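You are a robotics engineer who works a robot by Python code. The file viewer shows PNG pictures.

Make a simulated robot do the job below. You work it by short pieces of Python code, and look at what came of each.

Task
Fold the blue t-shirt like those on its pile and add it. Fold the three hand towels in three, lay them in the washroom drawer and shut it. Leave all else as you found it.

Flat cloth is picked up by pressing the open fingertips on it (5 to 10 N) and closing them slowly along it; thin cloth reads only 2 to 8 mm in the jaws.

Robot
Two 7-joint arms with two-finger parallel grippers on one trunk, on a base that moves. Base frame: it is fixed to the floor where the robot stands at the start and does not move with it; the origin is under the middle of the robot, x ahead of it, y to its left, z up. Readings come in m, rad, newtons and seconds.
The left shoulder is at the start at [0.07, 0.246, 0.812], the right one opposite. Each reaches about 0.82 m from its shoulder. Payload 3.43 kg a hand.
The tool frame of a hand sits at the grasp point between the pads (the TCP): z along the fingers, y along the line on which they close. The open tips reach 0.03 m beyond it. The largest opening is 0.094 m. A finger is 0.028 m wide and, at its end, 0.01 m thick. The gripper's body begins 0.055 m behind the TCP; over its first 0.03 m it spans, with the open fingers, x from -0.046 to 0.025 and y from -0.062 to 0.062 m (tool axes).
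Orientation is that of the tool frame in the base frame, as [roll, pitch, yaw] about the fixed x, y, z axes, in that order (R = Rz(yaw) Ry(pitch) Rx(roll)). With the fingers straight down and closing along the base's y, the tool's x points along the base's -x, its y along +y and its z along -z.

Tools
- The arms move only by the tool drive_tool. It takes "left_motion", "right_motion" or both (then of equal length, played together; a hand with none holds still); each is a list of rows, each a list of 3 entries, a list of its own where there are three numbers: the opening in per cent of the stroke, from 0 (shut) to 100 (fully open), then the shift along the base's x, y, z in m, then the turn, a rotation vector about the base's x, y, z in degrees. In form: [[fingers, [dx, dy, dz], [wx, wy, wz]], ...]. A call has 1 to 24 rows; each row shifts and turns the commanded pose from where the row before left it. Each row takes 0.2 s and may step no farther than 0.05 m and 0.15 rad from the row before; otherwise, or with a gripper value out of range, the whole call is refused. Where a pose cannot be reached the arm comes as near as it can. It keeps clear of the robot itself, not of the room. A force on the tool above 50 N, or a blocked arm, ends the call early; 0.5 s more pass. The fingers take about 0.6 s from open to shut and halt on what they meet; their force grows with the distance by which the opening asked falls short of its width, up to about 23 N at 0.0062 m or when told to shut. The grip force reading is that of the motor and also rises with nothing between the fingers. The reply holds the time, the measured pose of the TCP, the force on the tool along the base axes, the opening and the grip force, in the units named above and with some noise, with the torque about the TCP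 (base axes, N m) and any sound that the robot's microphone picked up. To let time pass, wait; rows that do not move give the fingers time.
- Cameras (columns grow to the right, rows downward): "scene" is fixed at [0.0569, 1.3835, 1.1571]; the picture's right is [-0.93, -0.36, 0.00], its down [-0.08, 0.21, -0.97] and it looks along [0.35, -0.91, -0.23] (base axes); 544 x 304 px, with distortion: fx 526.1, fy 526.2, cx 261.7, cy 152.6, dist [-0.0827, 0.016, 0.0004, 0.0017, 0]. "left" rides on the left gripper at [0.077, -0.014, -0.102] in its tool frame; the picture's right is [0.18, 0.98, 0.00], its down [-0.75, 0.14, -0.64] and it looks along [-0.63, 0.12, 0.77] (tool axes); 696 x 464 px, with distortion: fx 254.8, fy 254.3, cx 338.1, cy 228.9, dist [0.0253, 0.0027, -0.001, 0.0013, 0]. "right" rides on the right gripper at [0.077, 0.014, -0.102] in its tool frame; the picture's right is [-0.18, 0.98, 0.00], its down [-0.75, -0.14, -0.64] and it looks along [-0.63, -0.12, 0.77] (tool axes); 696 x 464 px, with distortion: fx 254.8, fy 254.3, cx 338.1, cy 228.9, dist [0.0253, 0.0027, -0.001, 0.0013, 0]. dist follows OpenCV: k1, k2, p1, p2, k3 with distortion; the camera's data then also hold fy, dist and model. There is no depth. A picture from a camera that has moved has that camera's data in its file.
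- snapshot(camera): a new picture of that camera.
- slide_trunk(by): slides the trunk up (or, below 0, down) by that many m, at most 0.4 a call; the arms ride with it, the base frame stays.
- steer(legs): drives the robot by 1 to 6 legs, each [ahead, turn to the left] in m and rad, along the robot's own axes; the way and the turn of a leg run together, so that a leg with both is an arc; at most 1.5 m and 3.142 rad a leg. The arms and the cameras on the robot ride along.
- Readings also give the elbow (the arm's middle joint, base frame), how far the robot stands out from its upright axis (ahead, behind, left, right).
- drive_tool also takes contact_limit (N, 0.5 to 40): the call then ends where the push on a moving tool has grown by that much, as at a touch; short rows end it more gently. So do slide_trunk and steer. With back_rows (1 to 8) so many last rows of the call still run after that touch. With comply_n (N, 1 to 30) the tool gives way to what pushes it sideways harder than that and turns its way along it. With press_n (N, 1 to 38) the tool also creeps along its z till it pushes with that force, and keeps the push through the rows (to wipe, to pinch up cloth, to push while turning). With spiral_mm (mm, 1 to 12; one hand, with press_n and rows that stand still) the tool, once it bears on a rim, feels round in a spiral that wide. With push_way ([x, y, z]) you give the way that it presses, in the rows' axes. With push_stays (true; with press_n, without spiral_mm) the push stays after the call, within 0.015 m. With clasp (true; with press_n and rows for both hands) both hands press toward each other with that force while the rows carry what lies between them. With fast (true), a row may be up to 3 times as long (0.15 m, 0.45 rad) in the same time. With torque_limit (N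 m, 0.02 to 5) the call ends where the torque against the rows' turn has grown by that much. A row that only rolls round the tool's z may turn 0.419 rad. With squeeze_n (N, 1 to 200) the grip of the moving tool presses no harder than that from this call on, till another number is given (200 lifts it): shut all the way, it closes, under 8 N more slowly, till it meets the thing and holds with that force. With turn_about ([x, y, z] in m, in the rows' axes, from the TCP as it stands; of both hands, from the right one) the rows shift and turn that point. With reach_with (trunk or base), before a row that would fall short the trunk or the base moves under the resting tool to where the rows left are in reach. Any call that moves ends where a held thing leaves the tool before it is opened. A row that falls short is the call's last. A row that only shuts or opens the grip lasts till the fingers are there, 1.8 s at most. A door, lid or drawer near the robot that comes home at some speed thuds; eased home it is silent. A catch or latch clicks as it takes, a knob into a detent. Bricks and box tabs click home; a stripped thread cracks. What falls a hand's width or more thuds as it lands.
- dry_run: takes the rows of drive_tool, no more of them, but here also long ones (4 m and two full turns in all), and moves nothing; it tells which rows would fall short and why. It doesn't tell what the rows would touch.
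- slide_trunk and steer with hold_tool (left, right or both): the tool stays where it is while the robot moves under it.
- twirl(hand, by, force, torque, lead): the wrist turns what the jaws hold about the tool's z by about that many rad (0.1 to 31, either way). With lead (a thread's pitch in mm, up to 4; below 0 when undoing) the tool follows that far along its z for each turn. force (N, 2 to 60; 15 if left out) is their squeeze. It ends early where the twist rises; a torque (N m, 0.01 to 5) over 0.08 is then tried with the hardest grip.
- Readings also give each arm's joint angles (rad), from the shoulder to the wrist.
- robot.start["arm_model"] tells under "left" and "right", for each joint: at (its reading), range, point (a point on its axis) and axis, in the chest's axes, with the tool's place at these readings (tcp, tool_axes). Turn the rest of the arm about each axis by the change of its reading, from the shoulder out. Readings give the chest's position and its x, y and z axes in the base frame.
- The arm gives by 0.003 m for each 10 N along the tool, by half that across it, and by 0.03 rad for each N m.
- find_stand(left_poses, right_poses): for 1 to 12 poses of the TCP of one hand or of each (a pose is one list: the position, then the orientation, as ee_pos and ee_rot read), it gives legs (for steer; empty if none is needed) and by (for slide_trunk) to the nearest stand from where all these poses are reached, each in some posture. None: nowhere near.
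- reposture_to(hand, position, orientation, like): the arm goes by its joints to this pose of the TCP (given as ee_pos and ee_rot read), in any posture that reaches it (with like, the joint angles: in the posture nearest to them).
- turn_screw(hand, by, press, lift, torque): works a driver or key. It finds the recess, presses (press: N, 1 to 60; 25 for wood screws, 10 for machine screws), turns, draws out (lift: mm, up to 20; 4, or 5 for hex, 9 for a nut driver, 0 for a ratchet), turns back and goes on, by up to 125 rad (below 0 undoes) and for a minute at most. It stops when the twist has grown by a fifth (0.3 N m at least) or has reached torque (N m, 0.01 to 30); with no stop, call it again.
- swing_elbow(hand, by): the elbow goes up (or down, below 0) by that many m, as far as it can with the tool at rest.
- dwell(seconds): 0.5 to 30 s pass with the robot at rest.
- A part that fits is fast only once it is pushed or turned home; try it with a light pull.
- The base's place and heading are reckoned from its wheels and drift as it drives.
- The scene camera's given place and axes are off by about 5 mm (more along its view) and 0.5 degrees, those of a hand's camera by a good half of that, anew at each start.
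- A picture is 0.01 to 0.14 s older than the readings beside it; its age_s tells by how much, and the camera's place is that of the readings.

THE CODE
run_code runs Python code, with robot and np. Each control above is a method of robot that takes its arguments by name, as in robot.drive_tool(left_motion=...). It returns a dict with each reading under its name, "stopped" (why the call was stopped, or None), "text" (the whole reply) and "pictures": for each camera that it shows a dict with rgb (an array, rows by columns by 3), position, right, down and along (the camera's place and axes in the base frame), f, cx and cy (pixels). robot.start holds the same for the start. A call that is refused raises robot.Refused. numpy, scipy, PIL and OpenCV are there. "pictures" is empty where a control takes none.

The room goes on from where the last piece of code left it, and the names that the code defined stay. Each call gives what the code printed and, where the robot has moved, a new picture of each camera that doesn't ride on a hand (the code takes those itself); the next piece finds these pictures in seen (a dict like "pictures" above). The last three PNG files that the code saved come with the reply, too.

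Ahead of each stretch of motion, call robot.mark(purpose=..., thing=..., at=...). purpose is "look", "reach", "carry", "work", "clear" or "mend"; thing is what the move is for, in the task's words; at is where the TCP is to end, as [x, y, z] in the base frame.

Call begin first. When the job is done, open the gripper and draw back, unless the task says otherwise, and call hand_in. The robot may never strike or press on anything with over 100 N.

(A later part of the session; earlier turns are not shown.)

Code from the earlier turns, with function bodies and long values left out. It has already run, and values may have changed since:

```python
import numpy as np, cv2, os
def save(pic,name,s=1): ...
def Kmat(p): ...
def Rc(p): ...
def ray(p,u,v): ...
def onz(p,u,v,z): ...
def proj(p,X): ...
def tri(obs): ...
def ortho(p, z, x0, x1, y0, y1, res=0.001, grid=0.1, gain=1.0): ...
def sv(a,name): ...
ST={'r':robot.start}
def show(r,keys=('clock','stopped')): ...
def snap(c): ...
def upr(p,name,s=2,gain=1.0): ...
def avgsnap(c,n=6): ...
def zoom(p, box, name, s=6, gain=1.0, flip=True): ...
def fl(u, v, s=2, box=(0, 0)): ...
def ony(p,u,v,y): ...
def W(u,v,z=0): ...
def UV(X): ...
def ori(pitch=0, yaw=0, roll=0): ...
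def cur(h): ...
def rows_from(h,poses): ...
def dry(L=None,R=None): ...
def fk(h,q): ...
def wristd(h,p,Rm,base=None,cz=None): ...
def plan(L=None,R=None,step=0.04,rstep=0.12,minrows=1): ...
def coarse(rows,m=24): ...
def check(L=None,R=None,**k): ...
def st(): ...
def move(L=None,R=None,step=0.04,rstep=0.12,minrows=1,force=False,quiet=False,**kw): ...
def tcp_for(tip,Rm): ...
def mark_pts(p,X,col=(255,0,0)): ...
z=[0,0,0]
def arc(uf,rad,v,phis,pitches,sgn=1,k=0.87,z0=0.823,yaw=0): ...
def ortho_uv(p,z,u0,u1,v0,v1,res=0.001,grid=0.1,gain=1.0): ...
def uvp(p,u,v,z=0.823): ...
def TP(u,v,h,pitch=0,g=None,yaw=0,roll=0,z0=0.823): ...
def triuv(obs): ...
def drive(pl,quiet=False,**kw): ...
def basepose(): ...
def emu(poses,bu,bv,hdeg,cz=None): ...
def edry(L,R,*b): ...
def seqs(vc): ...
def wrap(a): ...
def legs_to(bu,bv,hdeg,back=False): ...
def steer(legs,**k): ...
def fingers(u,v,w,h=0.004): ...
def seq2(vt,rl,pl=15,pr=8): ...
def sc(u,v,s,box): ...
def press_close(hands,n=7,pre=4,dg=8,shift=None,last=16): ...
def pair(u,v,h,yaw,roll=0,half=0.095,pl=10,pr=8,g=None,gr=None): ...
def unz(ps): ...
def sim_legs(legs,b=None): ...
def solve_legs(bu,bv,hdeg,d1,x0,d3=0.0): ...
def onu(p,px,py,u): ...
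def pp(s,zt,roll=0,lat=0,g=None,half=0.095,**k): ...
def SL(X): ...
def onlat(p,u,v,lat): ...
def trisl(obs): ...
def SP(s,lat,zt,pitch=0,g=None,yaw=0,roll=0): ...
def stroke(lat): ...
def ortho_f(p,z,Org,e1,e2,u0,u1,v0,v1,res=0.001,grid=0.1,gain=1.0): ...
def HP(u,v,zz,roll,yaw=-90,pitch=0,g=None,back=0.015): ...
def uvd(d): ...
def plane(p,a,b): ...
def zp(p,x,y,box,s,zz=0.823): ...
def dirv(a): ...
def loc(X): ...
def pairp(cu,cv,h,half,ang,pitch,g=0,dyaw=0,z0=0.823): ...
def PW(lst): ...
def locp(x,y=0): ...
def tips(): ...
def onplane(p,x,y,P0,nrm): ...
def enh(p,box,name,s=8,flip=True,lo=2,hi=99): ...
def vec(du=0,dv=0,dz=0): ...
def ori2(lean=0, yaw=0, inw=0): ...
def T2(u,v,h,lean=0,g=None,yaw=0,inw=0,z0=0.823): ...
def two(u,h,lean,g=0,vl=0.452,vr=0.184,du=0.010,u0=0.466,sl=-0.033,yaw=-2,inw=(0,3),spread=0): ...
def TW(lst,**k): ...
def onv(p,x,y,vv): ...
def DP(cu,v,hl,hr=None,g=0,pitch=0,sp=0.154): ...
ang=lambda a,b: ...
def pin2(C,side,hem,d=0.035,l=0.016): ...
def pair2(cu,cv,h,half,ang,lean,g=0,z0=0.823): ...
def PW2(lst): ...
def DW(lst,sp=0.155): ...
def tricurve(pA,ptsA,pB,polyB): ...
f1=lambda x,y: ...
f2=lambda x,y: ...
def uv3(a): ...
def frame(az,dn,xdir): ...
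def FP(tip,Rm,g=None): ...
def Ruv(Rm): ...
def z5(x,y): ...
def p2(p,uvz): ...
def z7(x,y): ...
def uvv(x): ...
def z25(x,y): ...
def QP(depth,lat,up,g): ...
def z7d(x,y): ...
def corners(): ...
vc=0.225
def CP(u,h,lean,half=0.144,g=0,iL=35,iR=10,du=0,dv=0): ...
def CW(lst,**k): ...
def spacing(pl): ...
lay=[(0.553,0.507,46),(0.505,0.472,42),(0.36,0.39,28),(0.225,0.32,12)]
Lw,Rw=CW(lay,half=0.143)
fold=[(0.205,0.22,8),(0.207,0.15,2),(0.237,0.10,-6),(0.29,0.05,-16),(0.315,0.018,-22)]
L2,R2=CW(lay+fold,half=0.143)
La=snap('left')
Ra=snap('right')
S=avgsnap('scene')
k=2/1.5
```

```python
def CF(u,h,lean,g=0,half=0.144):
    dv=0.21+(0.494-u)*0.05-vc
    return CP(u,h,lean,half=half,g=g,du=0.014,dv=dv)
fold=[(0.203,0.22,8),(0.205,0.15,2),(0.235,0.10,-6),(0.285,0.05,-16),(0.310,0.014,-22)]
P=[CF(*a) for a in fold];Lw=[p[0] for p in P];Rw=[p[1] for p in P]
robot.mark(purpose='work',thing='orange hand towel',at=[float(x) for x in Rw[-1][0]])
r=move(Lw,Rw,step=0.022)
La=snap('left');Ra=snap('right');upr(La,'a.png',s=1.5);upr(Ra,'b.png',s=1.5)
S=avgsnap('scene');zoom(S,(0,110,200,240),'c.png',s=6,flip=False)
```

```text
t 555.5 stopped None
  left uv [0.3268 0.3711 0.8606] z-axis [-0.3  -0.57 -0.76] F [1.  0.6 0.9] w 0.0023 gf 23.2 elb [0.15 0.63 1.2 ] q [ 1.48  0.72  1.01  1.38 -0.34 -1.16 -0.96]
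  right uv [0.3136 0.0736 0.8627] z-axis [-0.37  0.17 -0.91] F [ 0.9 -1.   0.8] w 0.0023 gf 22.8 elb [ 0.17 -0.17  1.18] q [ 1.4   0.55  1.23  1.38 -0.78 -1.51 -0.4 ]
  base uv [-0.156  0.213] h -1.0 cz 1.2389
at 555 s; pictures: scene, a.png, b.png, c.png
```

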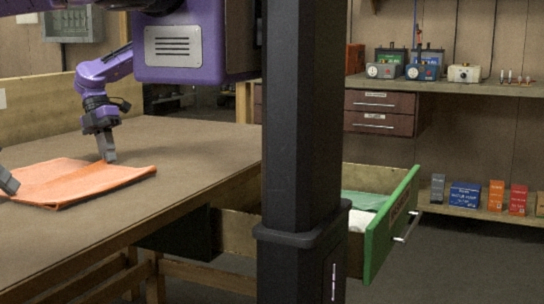

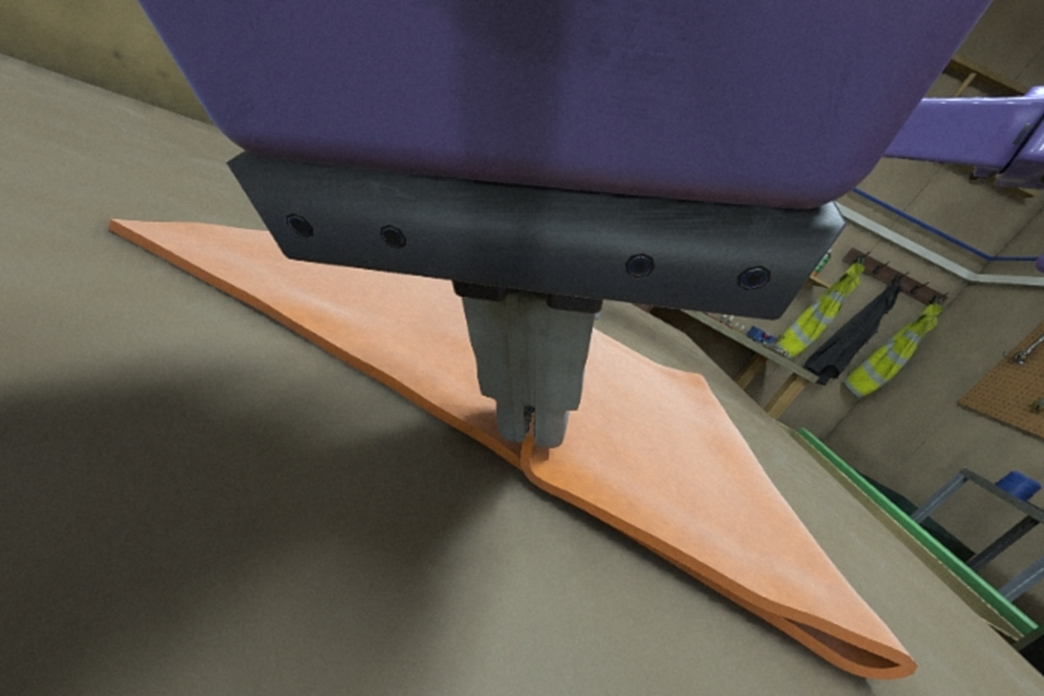

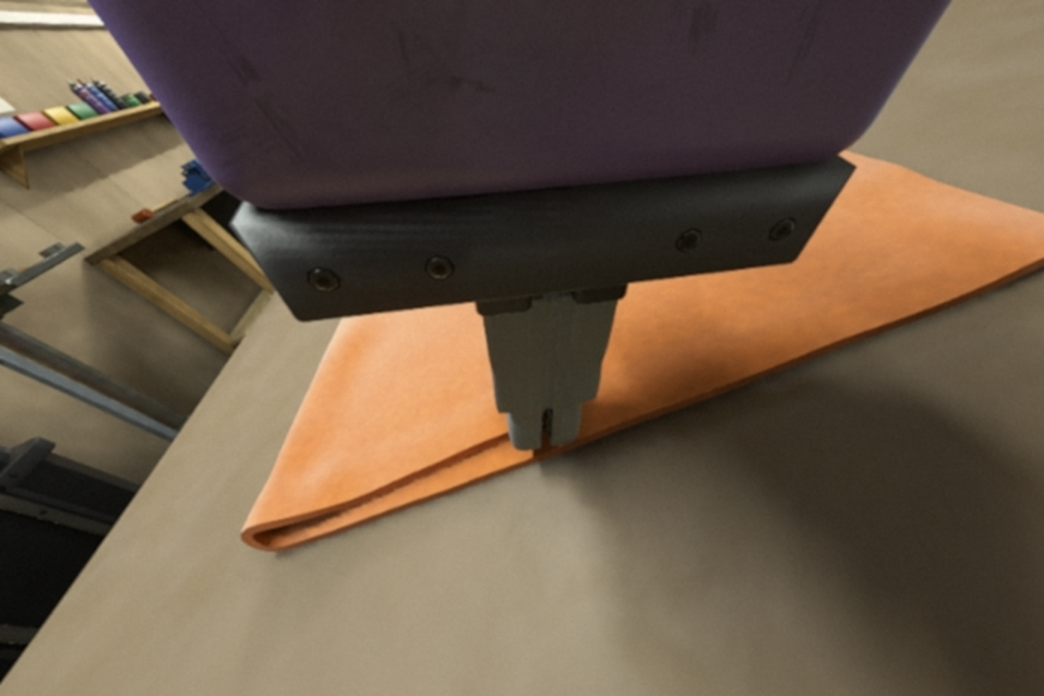

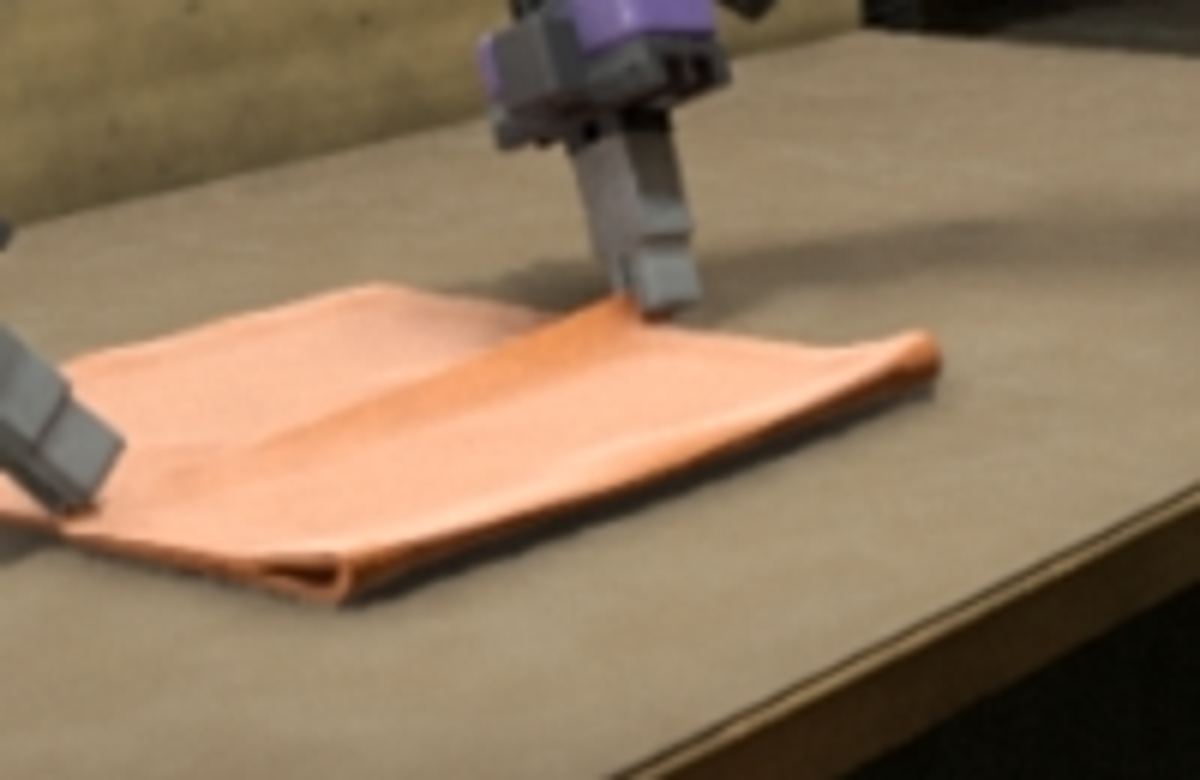

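```python
k=2/1.5
print('left fold',uvp(La,915*k,666*k,0.829),'left far',uvp(La,111*k,220*k,0.8235),uvp(La,109*k,231*k,0.8195),'right fold',uvp(Ra,242*k,537*k,0.829))
print('left edge',[uvp(La,x*k,y*k,0.8195) for x,y in [(300,335),(520,467),(780,628)]])
print('right edge',[uvp(Ra,x*k,y*k,0.8195) for x,y in [(280,551),(530,462),(800,366),(1040,272)]])
print('right flap edge',[uvp(Ra,x*k,y*k,0.828) for x,y in [(370,492),(450,457),(505,433)]])
print('left flap edge',[uvp(La,x*k,y*k,0.828) for x,y in [(560,482),(660,540),(760,600)]])
```

```text
left fold [0.152 0.36 ] left far [0.498 0.357] [0.497 0.358] right fold [0.15  0.087]
left edge [array([0.413, 0.358]), array([0.312, 0.363]), array([0.203, 0.369])]
right edge [array([0.165, 0.079]), array([0.291, 0.069]), array([0.396, 0.062]), array([0.469, 0.061])]
right flap edge [array([0.22 , 0.081]), array([0.26 , 0.081]), array([0.286, 0.081])]
left flap edge [array([0.298, 0.372]), array([0.257, 0.372]), array([0.219, 0.373])]
at 555 s; pictures: none, as the robot has not moved
```

```python
a,b=CF(0.311,0.016,-22,g=20);a2,b2=CF(0.325,0.045,-18,g=30)
yw=-2
Lp=lambda h,g=45:T2(0.497-0.035,0.357-0.016,h,0,g,-90+yw,0)
Rp=lambda h,g=45:T2(0.487-0.035,0.061+0.016,h,0,g,90+yw,0)
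Lw=[a2,T2(0.41,0.347,0.055,-5,45,-90+yw,-12),Lp(0.03)];Rw=[b2,T2(0.40,0.076,0.055,-5,45,90+yw,4),Rp(0.03)]
print(check([a]+Lw+[Lp(0.0)],[b]+Rw+[Rp(0.0)]))
robot.mark(purpose='clear',thing='orange hand towel',at=[float(x) for x in b2[0]])
r=move([a],[b],minrows=2,quiet=True)
robot.mark(purpose='reach',thing='orange hand towel',at=[float(x) for x in Rp(0.007)[0]])
r=move(Lw,Rw,step=0.025)
La=snap('left');Ra=snap('right');upr(La,'a.png',s=1.5);upr(Ra,'b.png',s=1.5)
S=avgsnap('scene');zoom(S,(0,110,200,240),'c.png',s=6,flip=False)
```

```text
every row is in reach
t 559.1 stopped None
  left uv [0.4627 0.3401 0.8832] z-axis [-0. -0. -1.] F [ 0.5  0.1 -0.2] w 0.0429 gf 0.0 elb [0.21 0.49 1.24] q [ 1.64  0.2   0.81  0.98 -0.71 -1.2  -0.66]
  right uv [0.452  0.0763 0.8825] z-axis [-0.01  0.01 -1.  ] F [ 0.4 -0.4  0.4] w 0.0433 gf 0.1 elb [ 0.19 -0.1   1.19] q [ 1.45  0.3   1.23  1.   -1.05 -1.41 -0.45]
  base uv [-0.156  0.213] h -1.0 cz 1.238
at 559 s; pictures: scene, a.png, b.png, c.png
```

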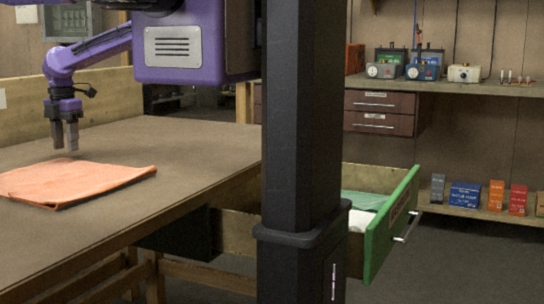

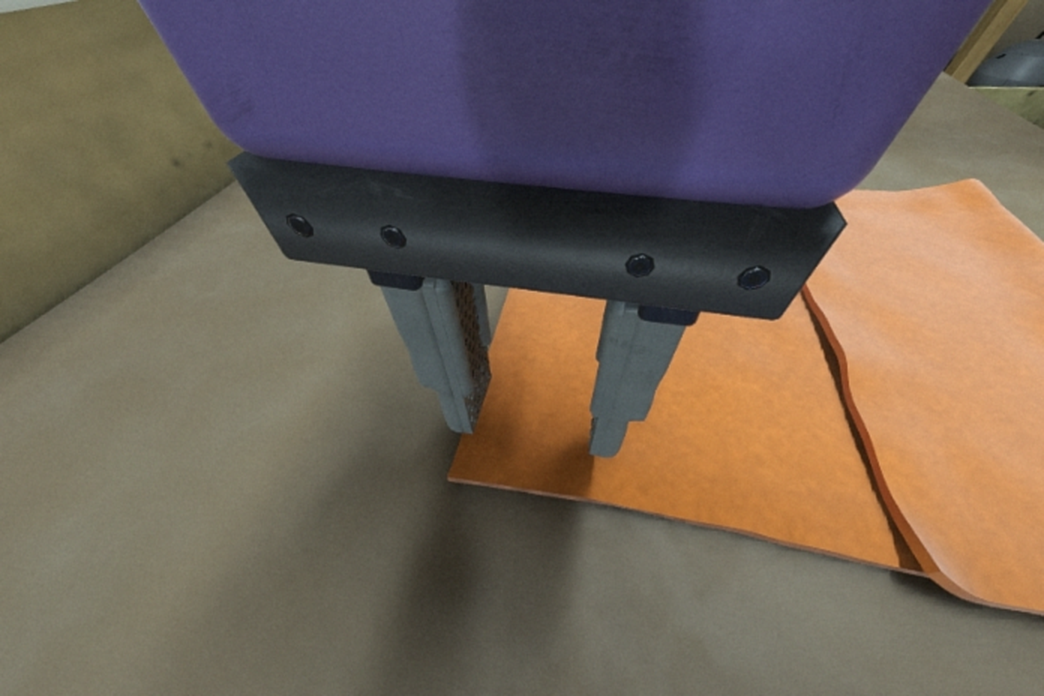

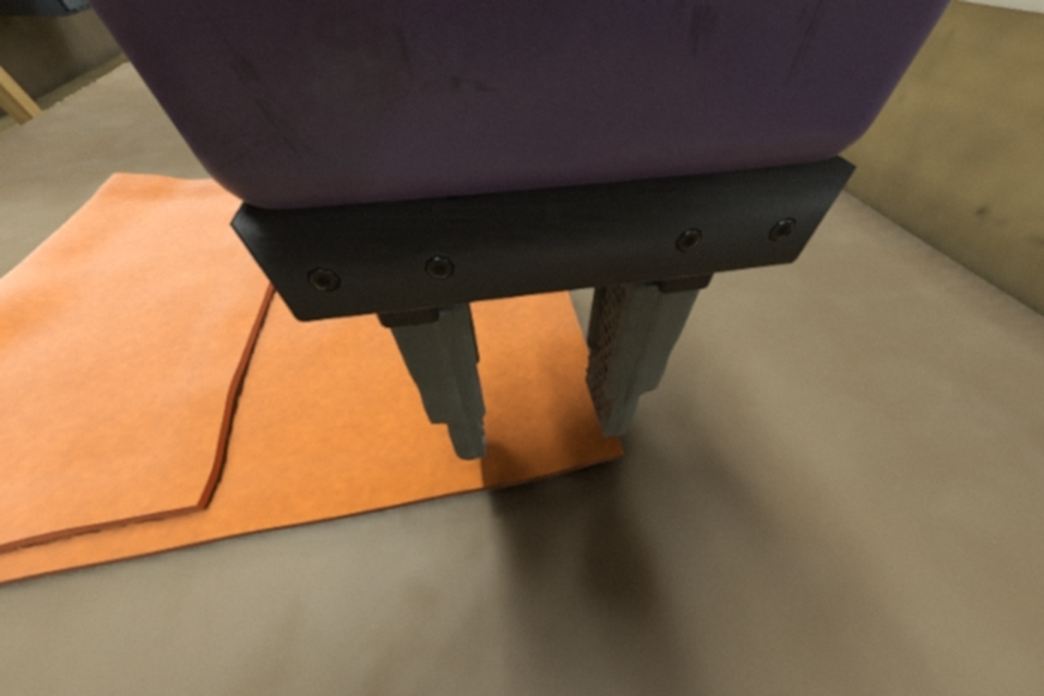

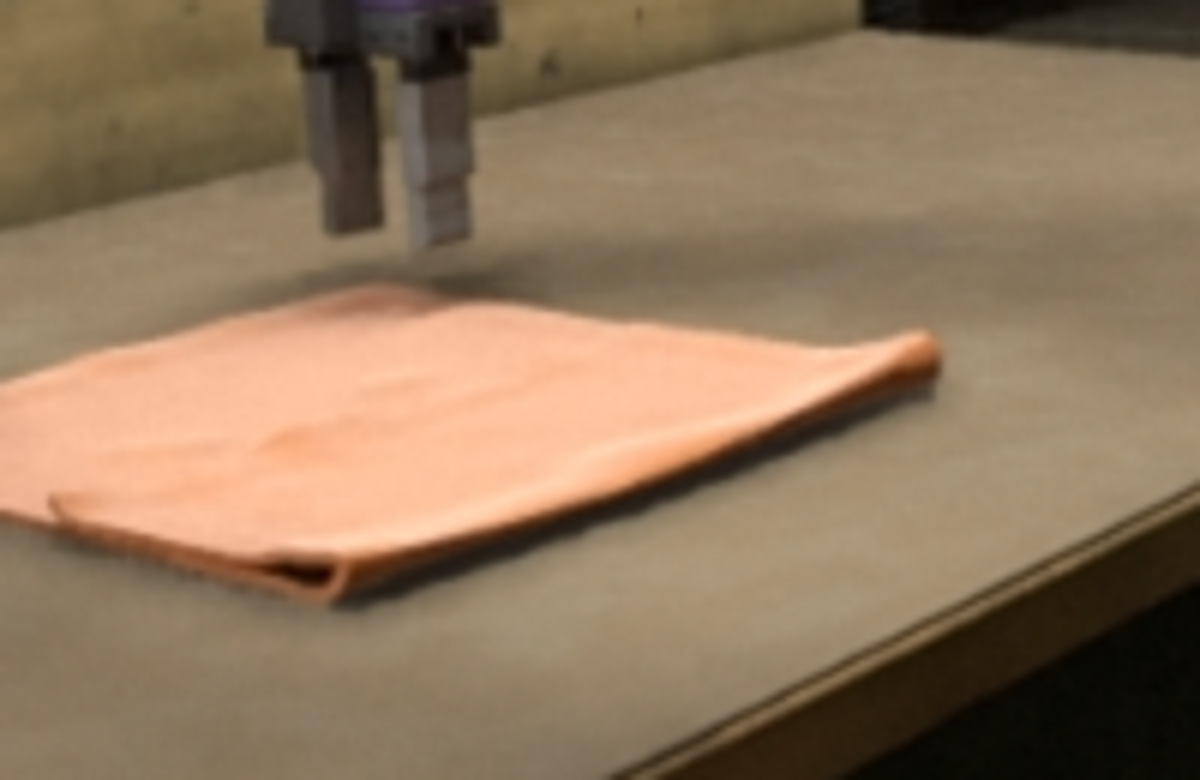

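```python
print('far L',uvp(La,448*k,478*k),'far R',uvp(Ra,623*k,453*k))
print('inner hem L',[uvp(La,x*k,y*k,0.825) for x,y in [(915,560),(870,470),(840,380),(805,295)]])
print('inner hem R',[uvp(Ra,x*k,y*k,0.824) for x,y in [(206,509),(228,440),(245,380),(274,292)]])
print('edges',uvp(La,700*k,524*k),uvp(La,900*k,567*k),uvp(Ra,400*k,504*k),uvp(Ra,100*k,562*k))
```

```text
far L [0.496 0.359] far R [0.488 0.064]
inner hem L [array([0.316, 0.362]), array([0.318, 0.328]), array([0.313, 0.279]), array([0.311, 0.214])]
inner hem R [array([0.318, 0.08 ]), array([0.317, 0.111]), array([0.316, 0.146]), array([0.316, 0.215])]
edges [0.391 0.362] [0.321 0.365] [0.392 0.064] [0.287 0.069]
at 559 s; pictures: none, as the robot has not moved
```

```python
Lp=lambda h,g=45:T2(0.496-0.035,0.3595-0.016,h,0,g,-90+yw,0)
Rp=lambda h,g=45:T2(0.488-0.035,0.064+0.016,h,0,g,90+yw,0)
r=move([Lp(0.007)],[Rp(0.007)],step=0.015,quiet=True)
sh=vec(-0.012,0,0)
r=press_close(['left','right'],n=7,pre=3,dg=7,shift={'left':sh,'right':sh})
La=snap('left');Ra=snap('right');upr(La,'a.png',s=1.5);upr(Ra,'b.png',s=1.5)
```

```text
pressed [('left', 0.8538, [1.2, 0.9, 6.8]), ('right', 0.8539, [-0.2, -1.3, 6.2])]
t 569.6 stopped None
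  left uv [0.449  0.3438 0.8542] z-axis [ 0.01  0.   -1.  ] F [ 3.1 -0.5  7.1] w 0.008 gf 5.9 elb [0.21 0.49 1.23] q [ 1.61  0.2   0.77  1.02 -0.75 -1.1  -0.66]
  right uv [0.4411 0.0809 0.8537] z-axis [ 0.01 -0.   -1.  ] F [2.5 0.  6.7] w 0.0065 gf 7.6 elb [ 0.19 -0.1   1.18] q [ 1.42  0.29  1.19  1.01 -1.1  -1.32 -0.45]
  base uv [-0.156  0.213] h -1.0 cz 1.238
at 570 s; pictures: scene, a.png, b.png
```

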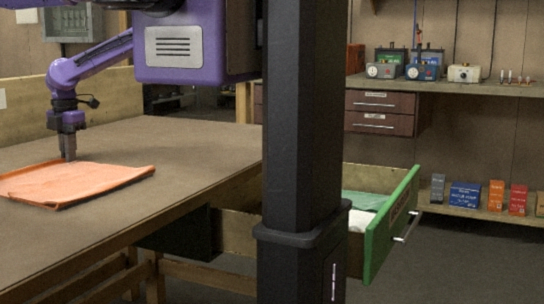

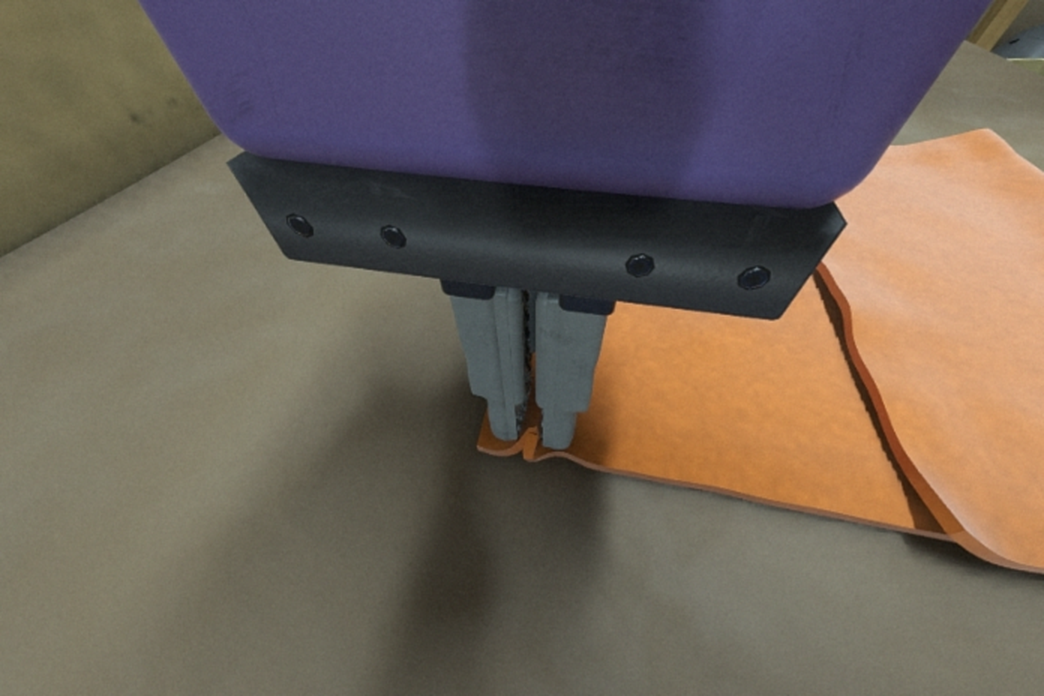

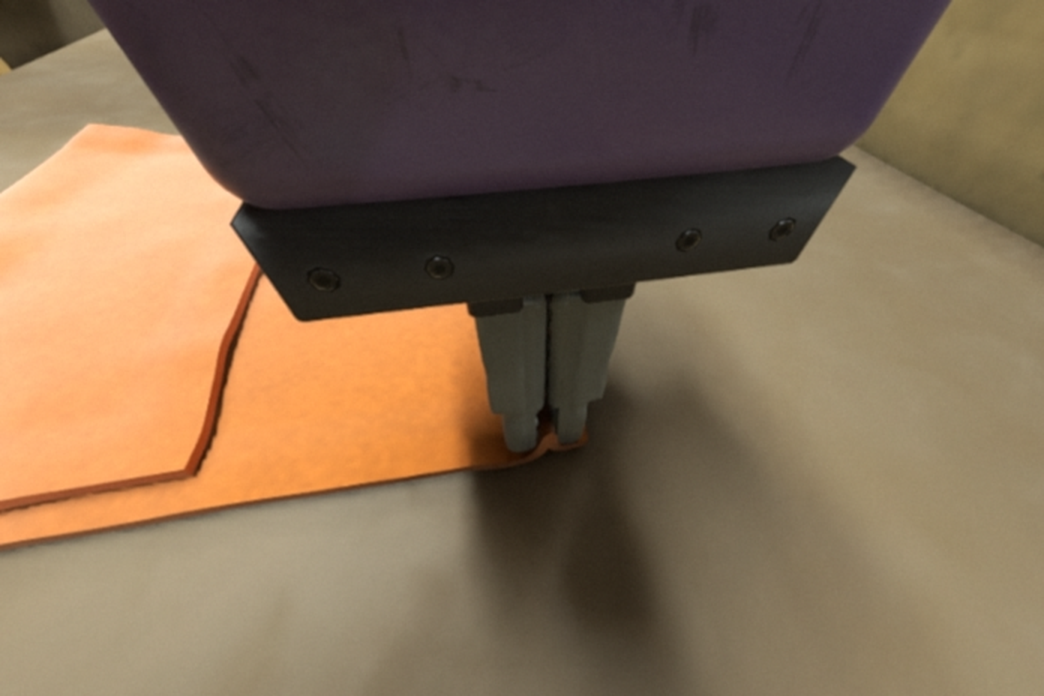

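```python
K=dict(vl=0.3438,vr=0.0805,du=0.008,u0=0.445,sl=-0.043,yaw=-2,inw=(0,1))
fold2=[(0.432,0.028,0),(0.385,0.068,6),(0.328,0.108,14),(0.27,0.078,20),(0.228,0.038,18),(0.210,0.017,8)]
Lw,Rw=TW(fold2,**K)
print(check(Lw,Rw,step=0.025))
robot.mark(purpose='work',thing='orange hand towel',at=[float(x) for x in Rw[-1][0]])
r=move(Lw[:1],Rw[:1],step=0.012)
S=snap('scene');zoom(S,(0,110,200,240),'c.png',s=5,flip=False)
```

```text
every row is in reach
t 570.9 stopped None
  left uv [0.4353 0.3447 0.8769] z-axis [-0.01 -0.   -1.  ] F [ 0.6  0.1 -0.8] w 0.0042 gf 22.8 elb [0.21 0.5  1.25] q [ 1.7   0.25  0.75  1.16 -0.75 -1.1  -0.61]
  right uv [0.4276 0.0805 0.8769] z-axis [-0.01  0.02 -1.  ] F [ 0.7 -0.2 -0.1] w 0.0046 gf 23.0 elb [ 0.19 -0.12  1.2 ] q [ 1.48  0.36  1.17  1.16 -1.08 -1.34 -0.39]
  base uv [-0.156  0.213] h -1.0 cz 1.238
at 571 s; pictures: scene, c.png
```

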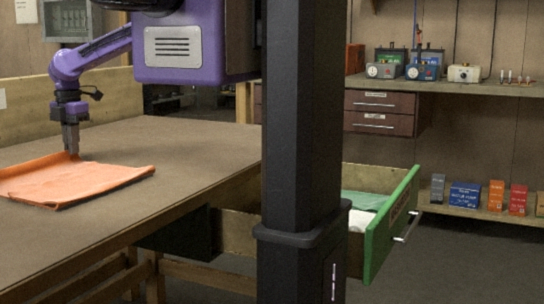

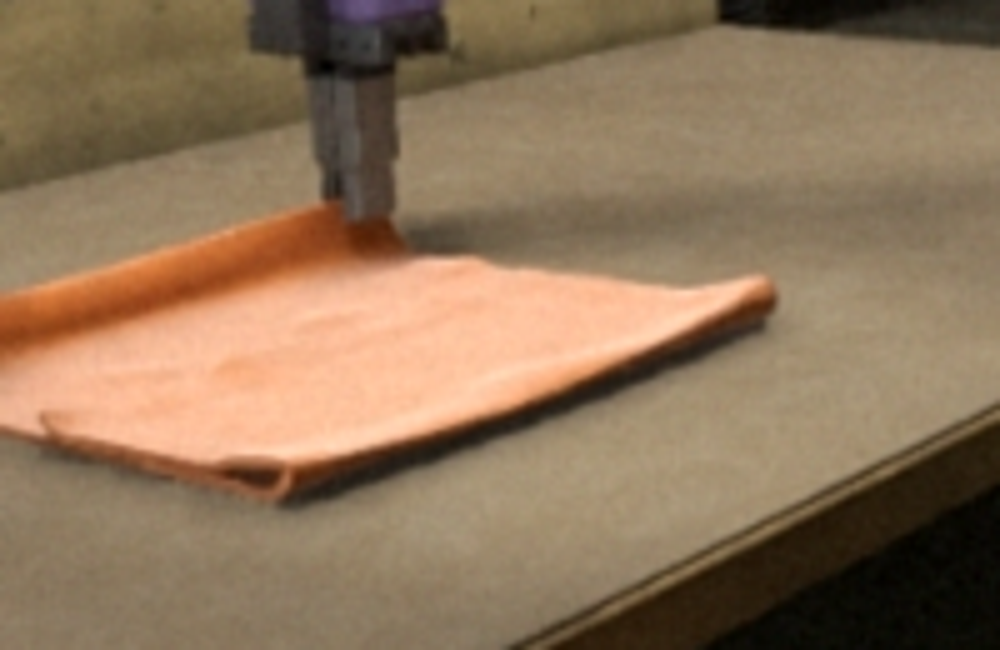

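```python
r=move(Lw[1:],Rw[1:],step=0.025)
La=snap('left');Ra=snap('right');upr(La,'a.png',s=1.5);upr(Ra,'b.png',s=1.5)
S=avgsnap('scene');zoom(S,(0,110,200,240),'c.png',s=6,flip=False)
```

```text
t 574.1 stopped None
  left uv [0.2096 0.354  0.8706] z-axis [ 0.15  0.   -0.99] F [ 1.4 -0.4  1.3] w 0.0042 gf 22.7 elb [0.18 0.51 1.36] q [ 2.09  0.22  0.42  2.22 -1.85 -0.6   0.58]
  right uv [0.2017 0.0897 0.8697] z-axis [ 0.14  0.02 -0.99] F [1.1 0.7 1.6] w 0.0046 gf 22.8 elb [ 0.15 -0.2   1.23] q [ 1.62  0.66  0.92  2.19 -1.76 -1.22  0.48]
  base uv [-0.156  0.213] h -1.0 cz 1.2392
at 574 s; pictures: scene, a.png, b.png, c.png
```

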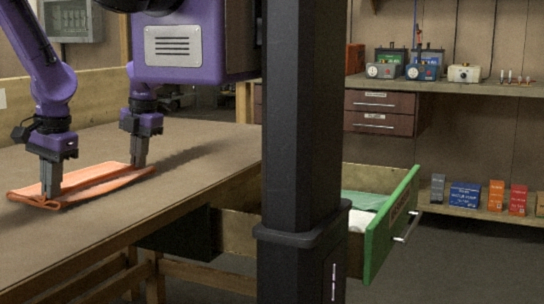

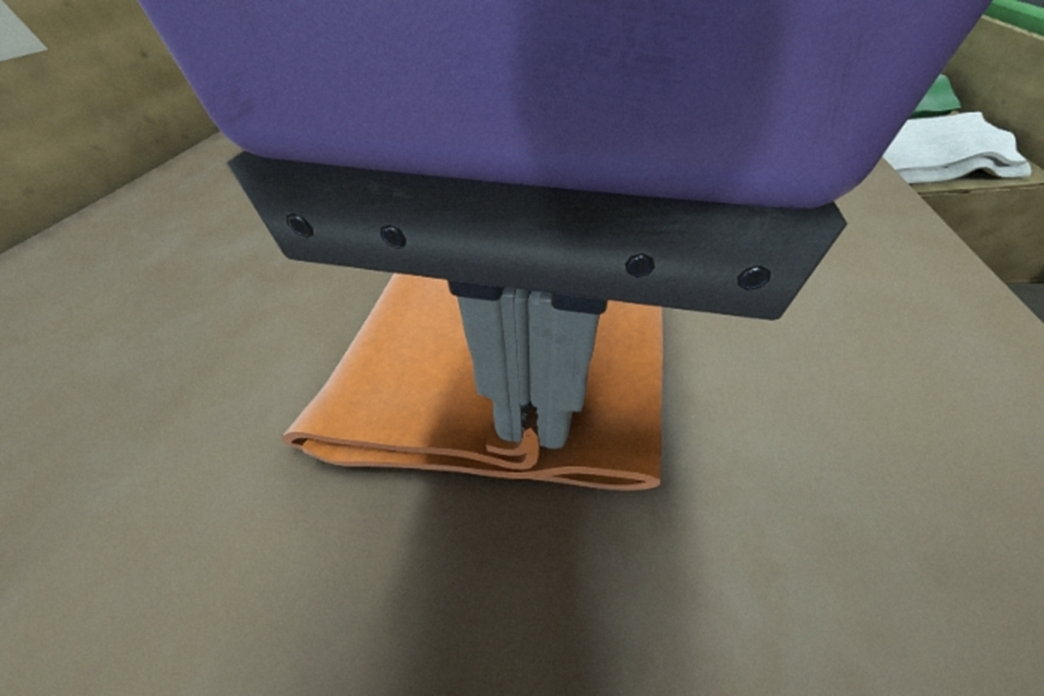

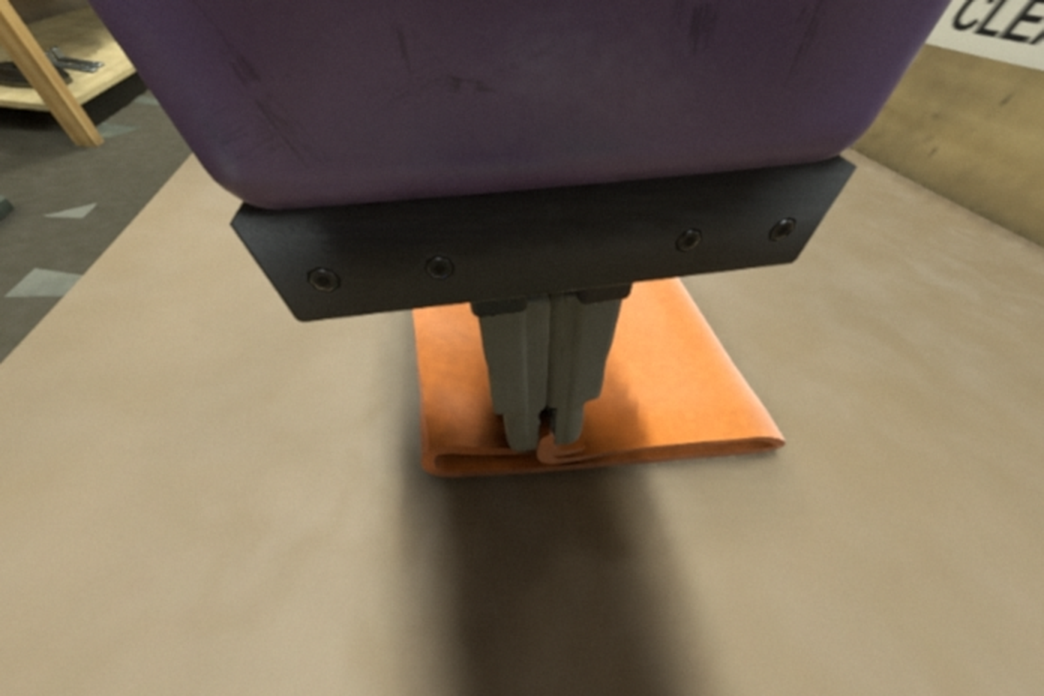

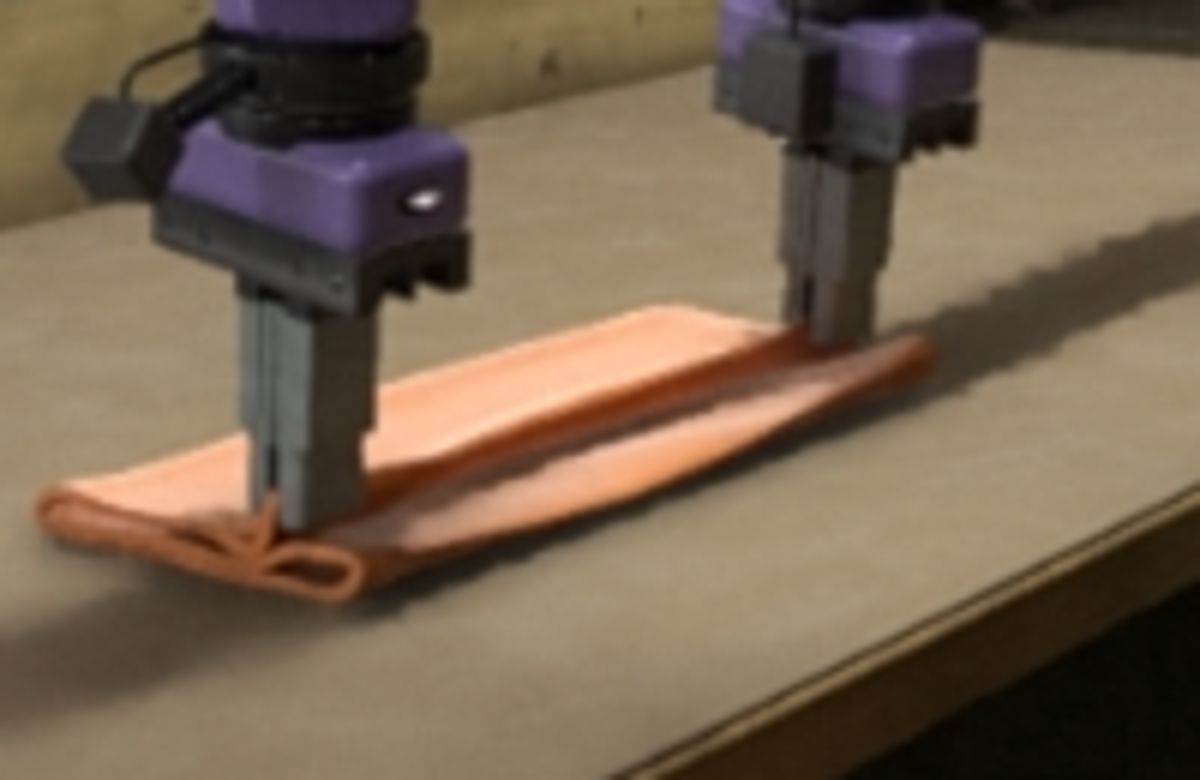

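```python
print('far fold',uvp(La,283*k,437*k,0.831),uvp(Ra,785*k,441*k,0.829),'near',uvp(La,660*k,483*k,0.826),uvp(Ra,421*k,465*k,0.828))
Lw,Rw=TW([(0.208,0.020,8,24),(0.212,0.045,4,24)],**K)
K2=dict(K);K2.update(vl=0.3438-0.025,vr=0.0805+0.025)
a,b=two(0.238,0.058,0,18,**K2)
robot.mark(purpose='clear',thing='orange hand towel',at=[float(x) for x in b[0]])
r=move(Lw[:1],Rw[:1],minrows=2,quiet=True)
r=move(Lw[1:]+[a],Rw[1:]+[b],step=0.02)
La=snap('left');Ra=snap('right');upr(La,'a.png',s=1.5);upr(Ra,'b.png',s=1.5)
S=avgsnap('scene');zoom(S,(0,110,200,240),'c.png',s=6,flip=False)
```

```text
far fold [0.329 0.366] [0.316 0.067] near [0.166 0.372] [0.161 0.081]
t 576.7 stopped None
  left uv [0.2422 0.3284 0.9111] z-axis [-0. -0. -1.] F [ 0.6  0.5 -0.5] w 0.0163 gf 0.1 elb [0.17 0.51 1.38] q [ 2.16  0.24  0.52  2.07 -1.1  -0.68 -0.08]
  right uv [0.2345 0.1155 0.9108] z-axis [ 0.    0.01 -1.  ] F [ 0.7 -0.6  0.1] w 0.0186 gf 0.0 elb [ 0.16 -0.18  1.25] q [ 1.7   0.58  1.03  2.04 -1.34 -1.28  0.26]
  base uv [-0.156  0.213] h -1.0 cz 1.2382
at 577 s; pictures: scene, a.png, b.png, c.png
```

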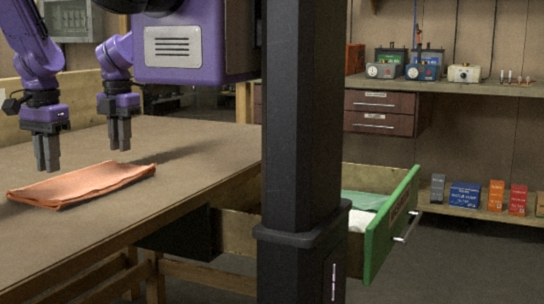

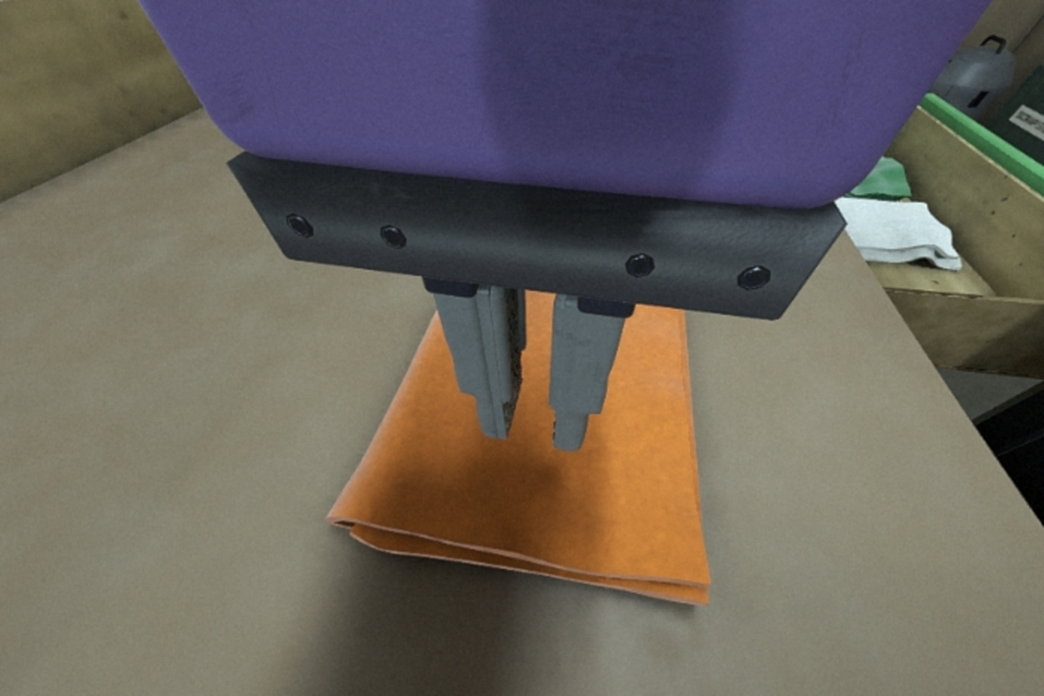

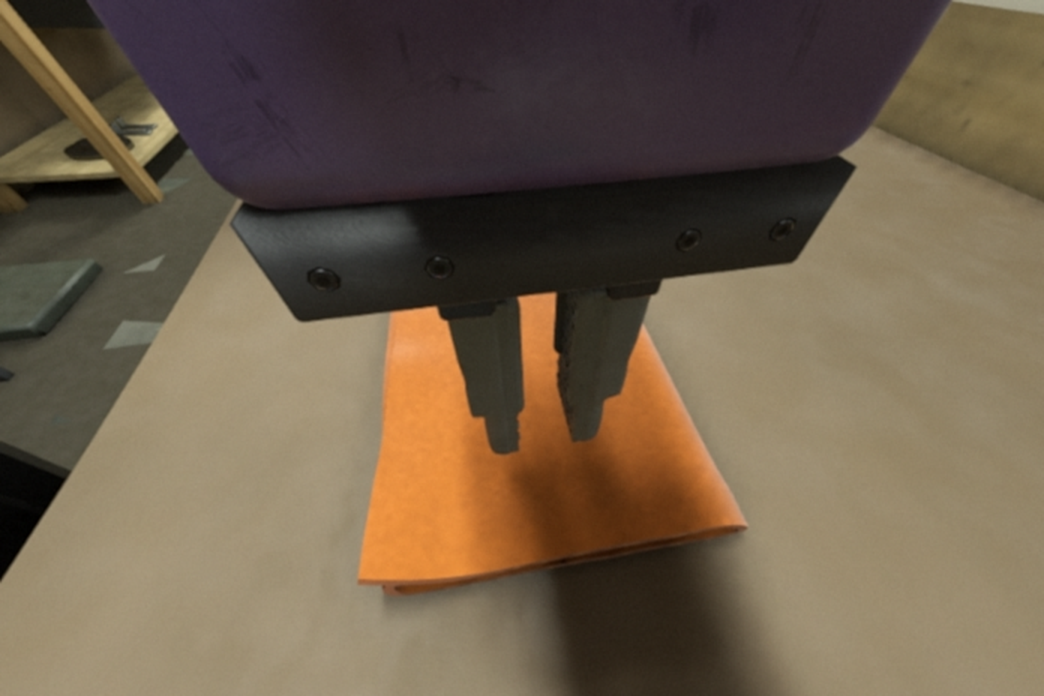

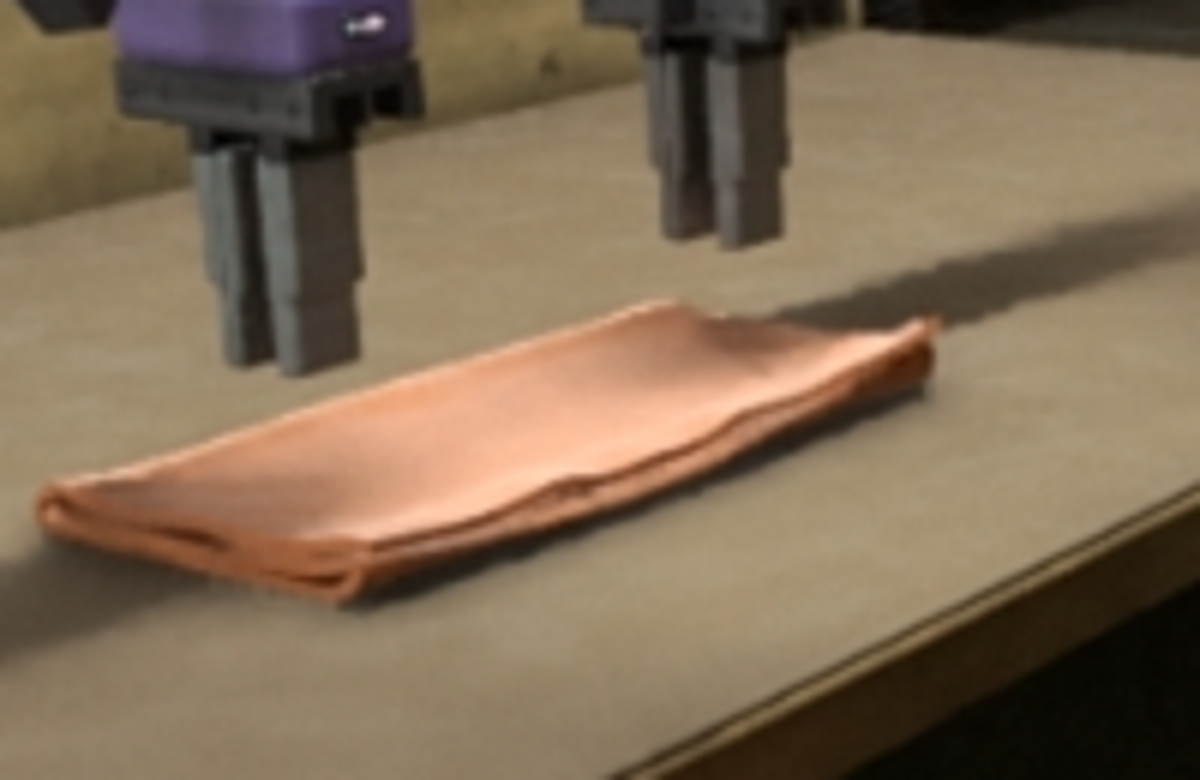

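```python
print('L top hem corner',uvp(La,710*k,583*k,0.840),'L near fold',uvp(La,708*k,603*k,0.829),'L far',uvp(La,326*k,517*k,0.833),'L bottom',uvp(La,560*k,578*k,0.821))
print('R top hem corner',uvp(Ra,359*k,581*k,0.843),'R near fold',uvp(Ra,383*k,592*k,0.829),'R far',uvp(Ra,748*k,526*k,0.831),'R bottom',uvp(Ra,550*k,570*k,0.821))
print('hem',uvp(La,695*k,470*k,0.838),uvp(La,683*k,340*k,0.838),uvp(Ra,380*k,450*k,0.838),uvp(Ra,388*k,340*k,0.838))
```

```text
L top hem corner [0.166 0.368] L near fold [0.164 0.373] L far [0.33  0.365] L bottom [0.224 0.372]
R top hem corner [0.158 0.082] R near fold [0.163 0.079] R far [0.319 0.068] R bottom [0.231 0.073]
hem [0.166 0.322] [0.163 0.238] [0.162 0.138] [0.164 0.211]
at 577 s; pictures: none, as the robot has not moved
```

```python
dvv=0.178
seq=[(-.162,-.22+dvv,.22),(-.166,-.228+dvv,.105),(-.169,-.203+dvv,.07,.065),(-.171,-.182+dvv,.056,.044),(-.172,-.179+dvv,.048,.036),(-.152,-.177+dvv,.042,.016),(-.152,-.177+dvv,.033,.015),(-.174,-.176+dvv,.013,.013)]
for bv in (0.213,0.26,0.30):
    Lc_,Rc2=PW([(-0.156,bv-0.426,0.18,0.078,-90,0)])
    Ld_,Rd_=DW([(-.16,-.22+dvv-0.06,.31)]+seq)
    L0,R0=PW([(0.21,0.22,0.08,0.078,-2,0)])
    t=dry(L0+emu(Lc_+Ld_,-0.156,bv,-90),R0+emu(Rc2+Rd_,-0.156,bv,-90))
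    print(bv,t)
print(ST['r']['text'])
```

```text
0.213 every row is in reach
Traceback (most recent call last):
  File "code91", line 7, in PW
    P=[pairp(*a) for a in lst];return [p[0] for p in P],[p[1] for p in P]
       ~~~~~^^^^
  File "code91", line 5, in pairp
    return TP(cu+half*d[0],cv+half*d[1],h,pitch,g,yaw=ang+dyaw,z0=z0),TP(cu-half*d[0],cv-half*d[1],h,pitch,g,yaw=ang-dyaw,z0=z0)
           ~~^^^^^^^^^^^^^^^^^^^^^^^^^^^^^^^^^^^^^^^^^^^^^^^^^^^^^^^^
  File "code18", line 3, in TP
    Rm=ori(pitch,yaw,roll);return (tcp_for(W(u,v,z0+h),Rm),Rm,g)
  File "code9", line 15, in ori
    return Rot.from_euler('z',TH+np.radians(yaw)).as_matrix()@Rot.from_euler('y',-np.radians(pitch)).as_matrix()@Rot.from_euler('x',np.radians(roll)).as_matrix()@R0
           ~~~~~~~~~~~~~~~~~~~~~~~~~~~~~~~~~~~~~~~~~~~~~~~~~~~~~~~~~~~~~~~~~~~~~~~~~~~~~~~~~~~~~~~~~~~~~~~~~~~~~~~~~~~~~~~~~~~~~~~~~~~~~~~~~~~~~~~~~~~~~~~~~~~~~~^~~
ValueError: setting an array element with a sequence. The requested array has an inhomogeneous shape after 2 dimensions. The detected shape was (1, 3) + inhomogeneous part.
at 577 s; pictures: scene
```

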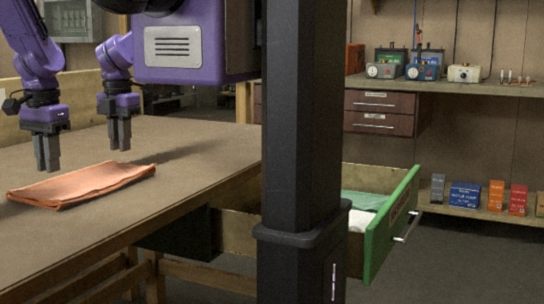

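```python
R0=np.diag([-1.0,1.0,-1.0])
print(np.abs(ori2(0,-92,0)-cur('left')[1]).max(),z)
for bv in (0.213,0.26,0.30):
    La_,Ra_=PW([(-0.156,bv-0.426,0.18,0.078,-90,0)])
    Ld_,Rd_=DW([(-.16,-.22+dvv-0.06,.31)]+seq)
    Ls_,Rs_=PW([(0.21,0.22,0.08,0.078,-2,0)])
    t=dry(Ls_+emu(La_+Ld_,-0.156,bv,-90),Rs_+emu(Ra_+Rd_,-0.156,bv,-90))
    print(bv,t)
print(ST['r']['text'])
```

```text
0.0028735952008214216 [0, 0, 0]
0.213 every row is in reach
0.26 every row is in reach
0.3 every row is in reach
clock: 576.7
left_ee_pos: [0.8376, 0.5841, 0.9111]
left_ee_rot: [3.142, 0.002, 1.461]
left_ft_force: [0.6, 0.5, -0.5]
left_moment: [-0.07, 0.1, -0.01]
left_gripper_width: 0.0163
left_gripper_force: 0.1
left_joint angles: [2.162, 0.244, 0.515, 2.068, -1.098, -0.675, -0.084]
left_elbow: [0.78, 0.77, 1.376]
right_ee_pos: [0.8146, 0.3723, 0.9108]
right_ee_rot: [-3.142, 0.014, -1.681]
right_ft_force: [0.7, -0.6, 0.1]
right_moment: [0.08, 0.08, 0.03]
right_gripper_width: 0.0186
right_gripper_force: 0.0
right_joint angles: [1.698, 0.585, 1.028, 2.039, -1.337, -1.281, 0.26]
right_elbow: [0.724, 0.085, 1.255]
left joints allow a turn about the tool's z of: [3.142, -3.316]
right joints allow a turn about the tool's z of: [3.84, -3.316]
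trunk travel left (down, up): [-0.818, 0.022]
robot x, y, heading: [0.4317, 0.4976, -0.09]
stands out: [0.44, 0.27, 0.37, 0.46]
chest position: [0.4349, 0.4975, 1.2382]
chest axes: [[0.996, -0.0893, -0.0005], [0.0893, 0.996, -0.0003], [0.0006, 0.0003, 1.0]]
at 577 s; pictures: scene
```

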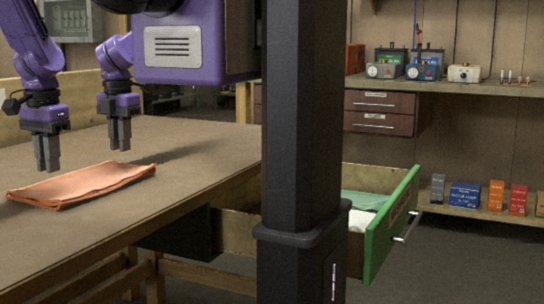

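```python
Lw,Rw=PW([(0.198,0.2245,0.045,0.096,-2,0,62),(0.193,0.2245,0.020,0.094,-2,0,62)])
robot.mark(purpose='reach',thing='orange hand towel',at=[float(x) for x in Rw[-1][0]])
r=move(Lw,Rw,step=0.012,rstep=0.14)
La=snap('left');Ra=snap('right');upr(La,'a.png',s=1.5);upr(Ra,'b.png',s=1.5)
```

```text
t 580.0 stopped None
  left uv [0.1959 0.3175 0.873 ] z-axis [ 0.    0.01 -1.  ] F [0.7 0.1 0. ] w 0.0581 gf 0.1 elb [0.15 0.36 1.39] q [ 2.26 -0.28  0.32  2.13 -0.68 -0.14  1.14]
  right uv [0.1894 0.1296 0.873 ] z-axis [-0.01 -0.   -1.  ] F [ 0.7 -0.1  0.5] w 0.0585 gf 0.1 elb [ 0.18 -0.14  1.26] q [ 1.72  0.44  0.87  2.08 -1.47 -1.12  1.98]
  base uv [-0.156  0.213] h -1.0 cz 1.2391
at 580 s; pictures: scene, a.png, b.png
```

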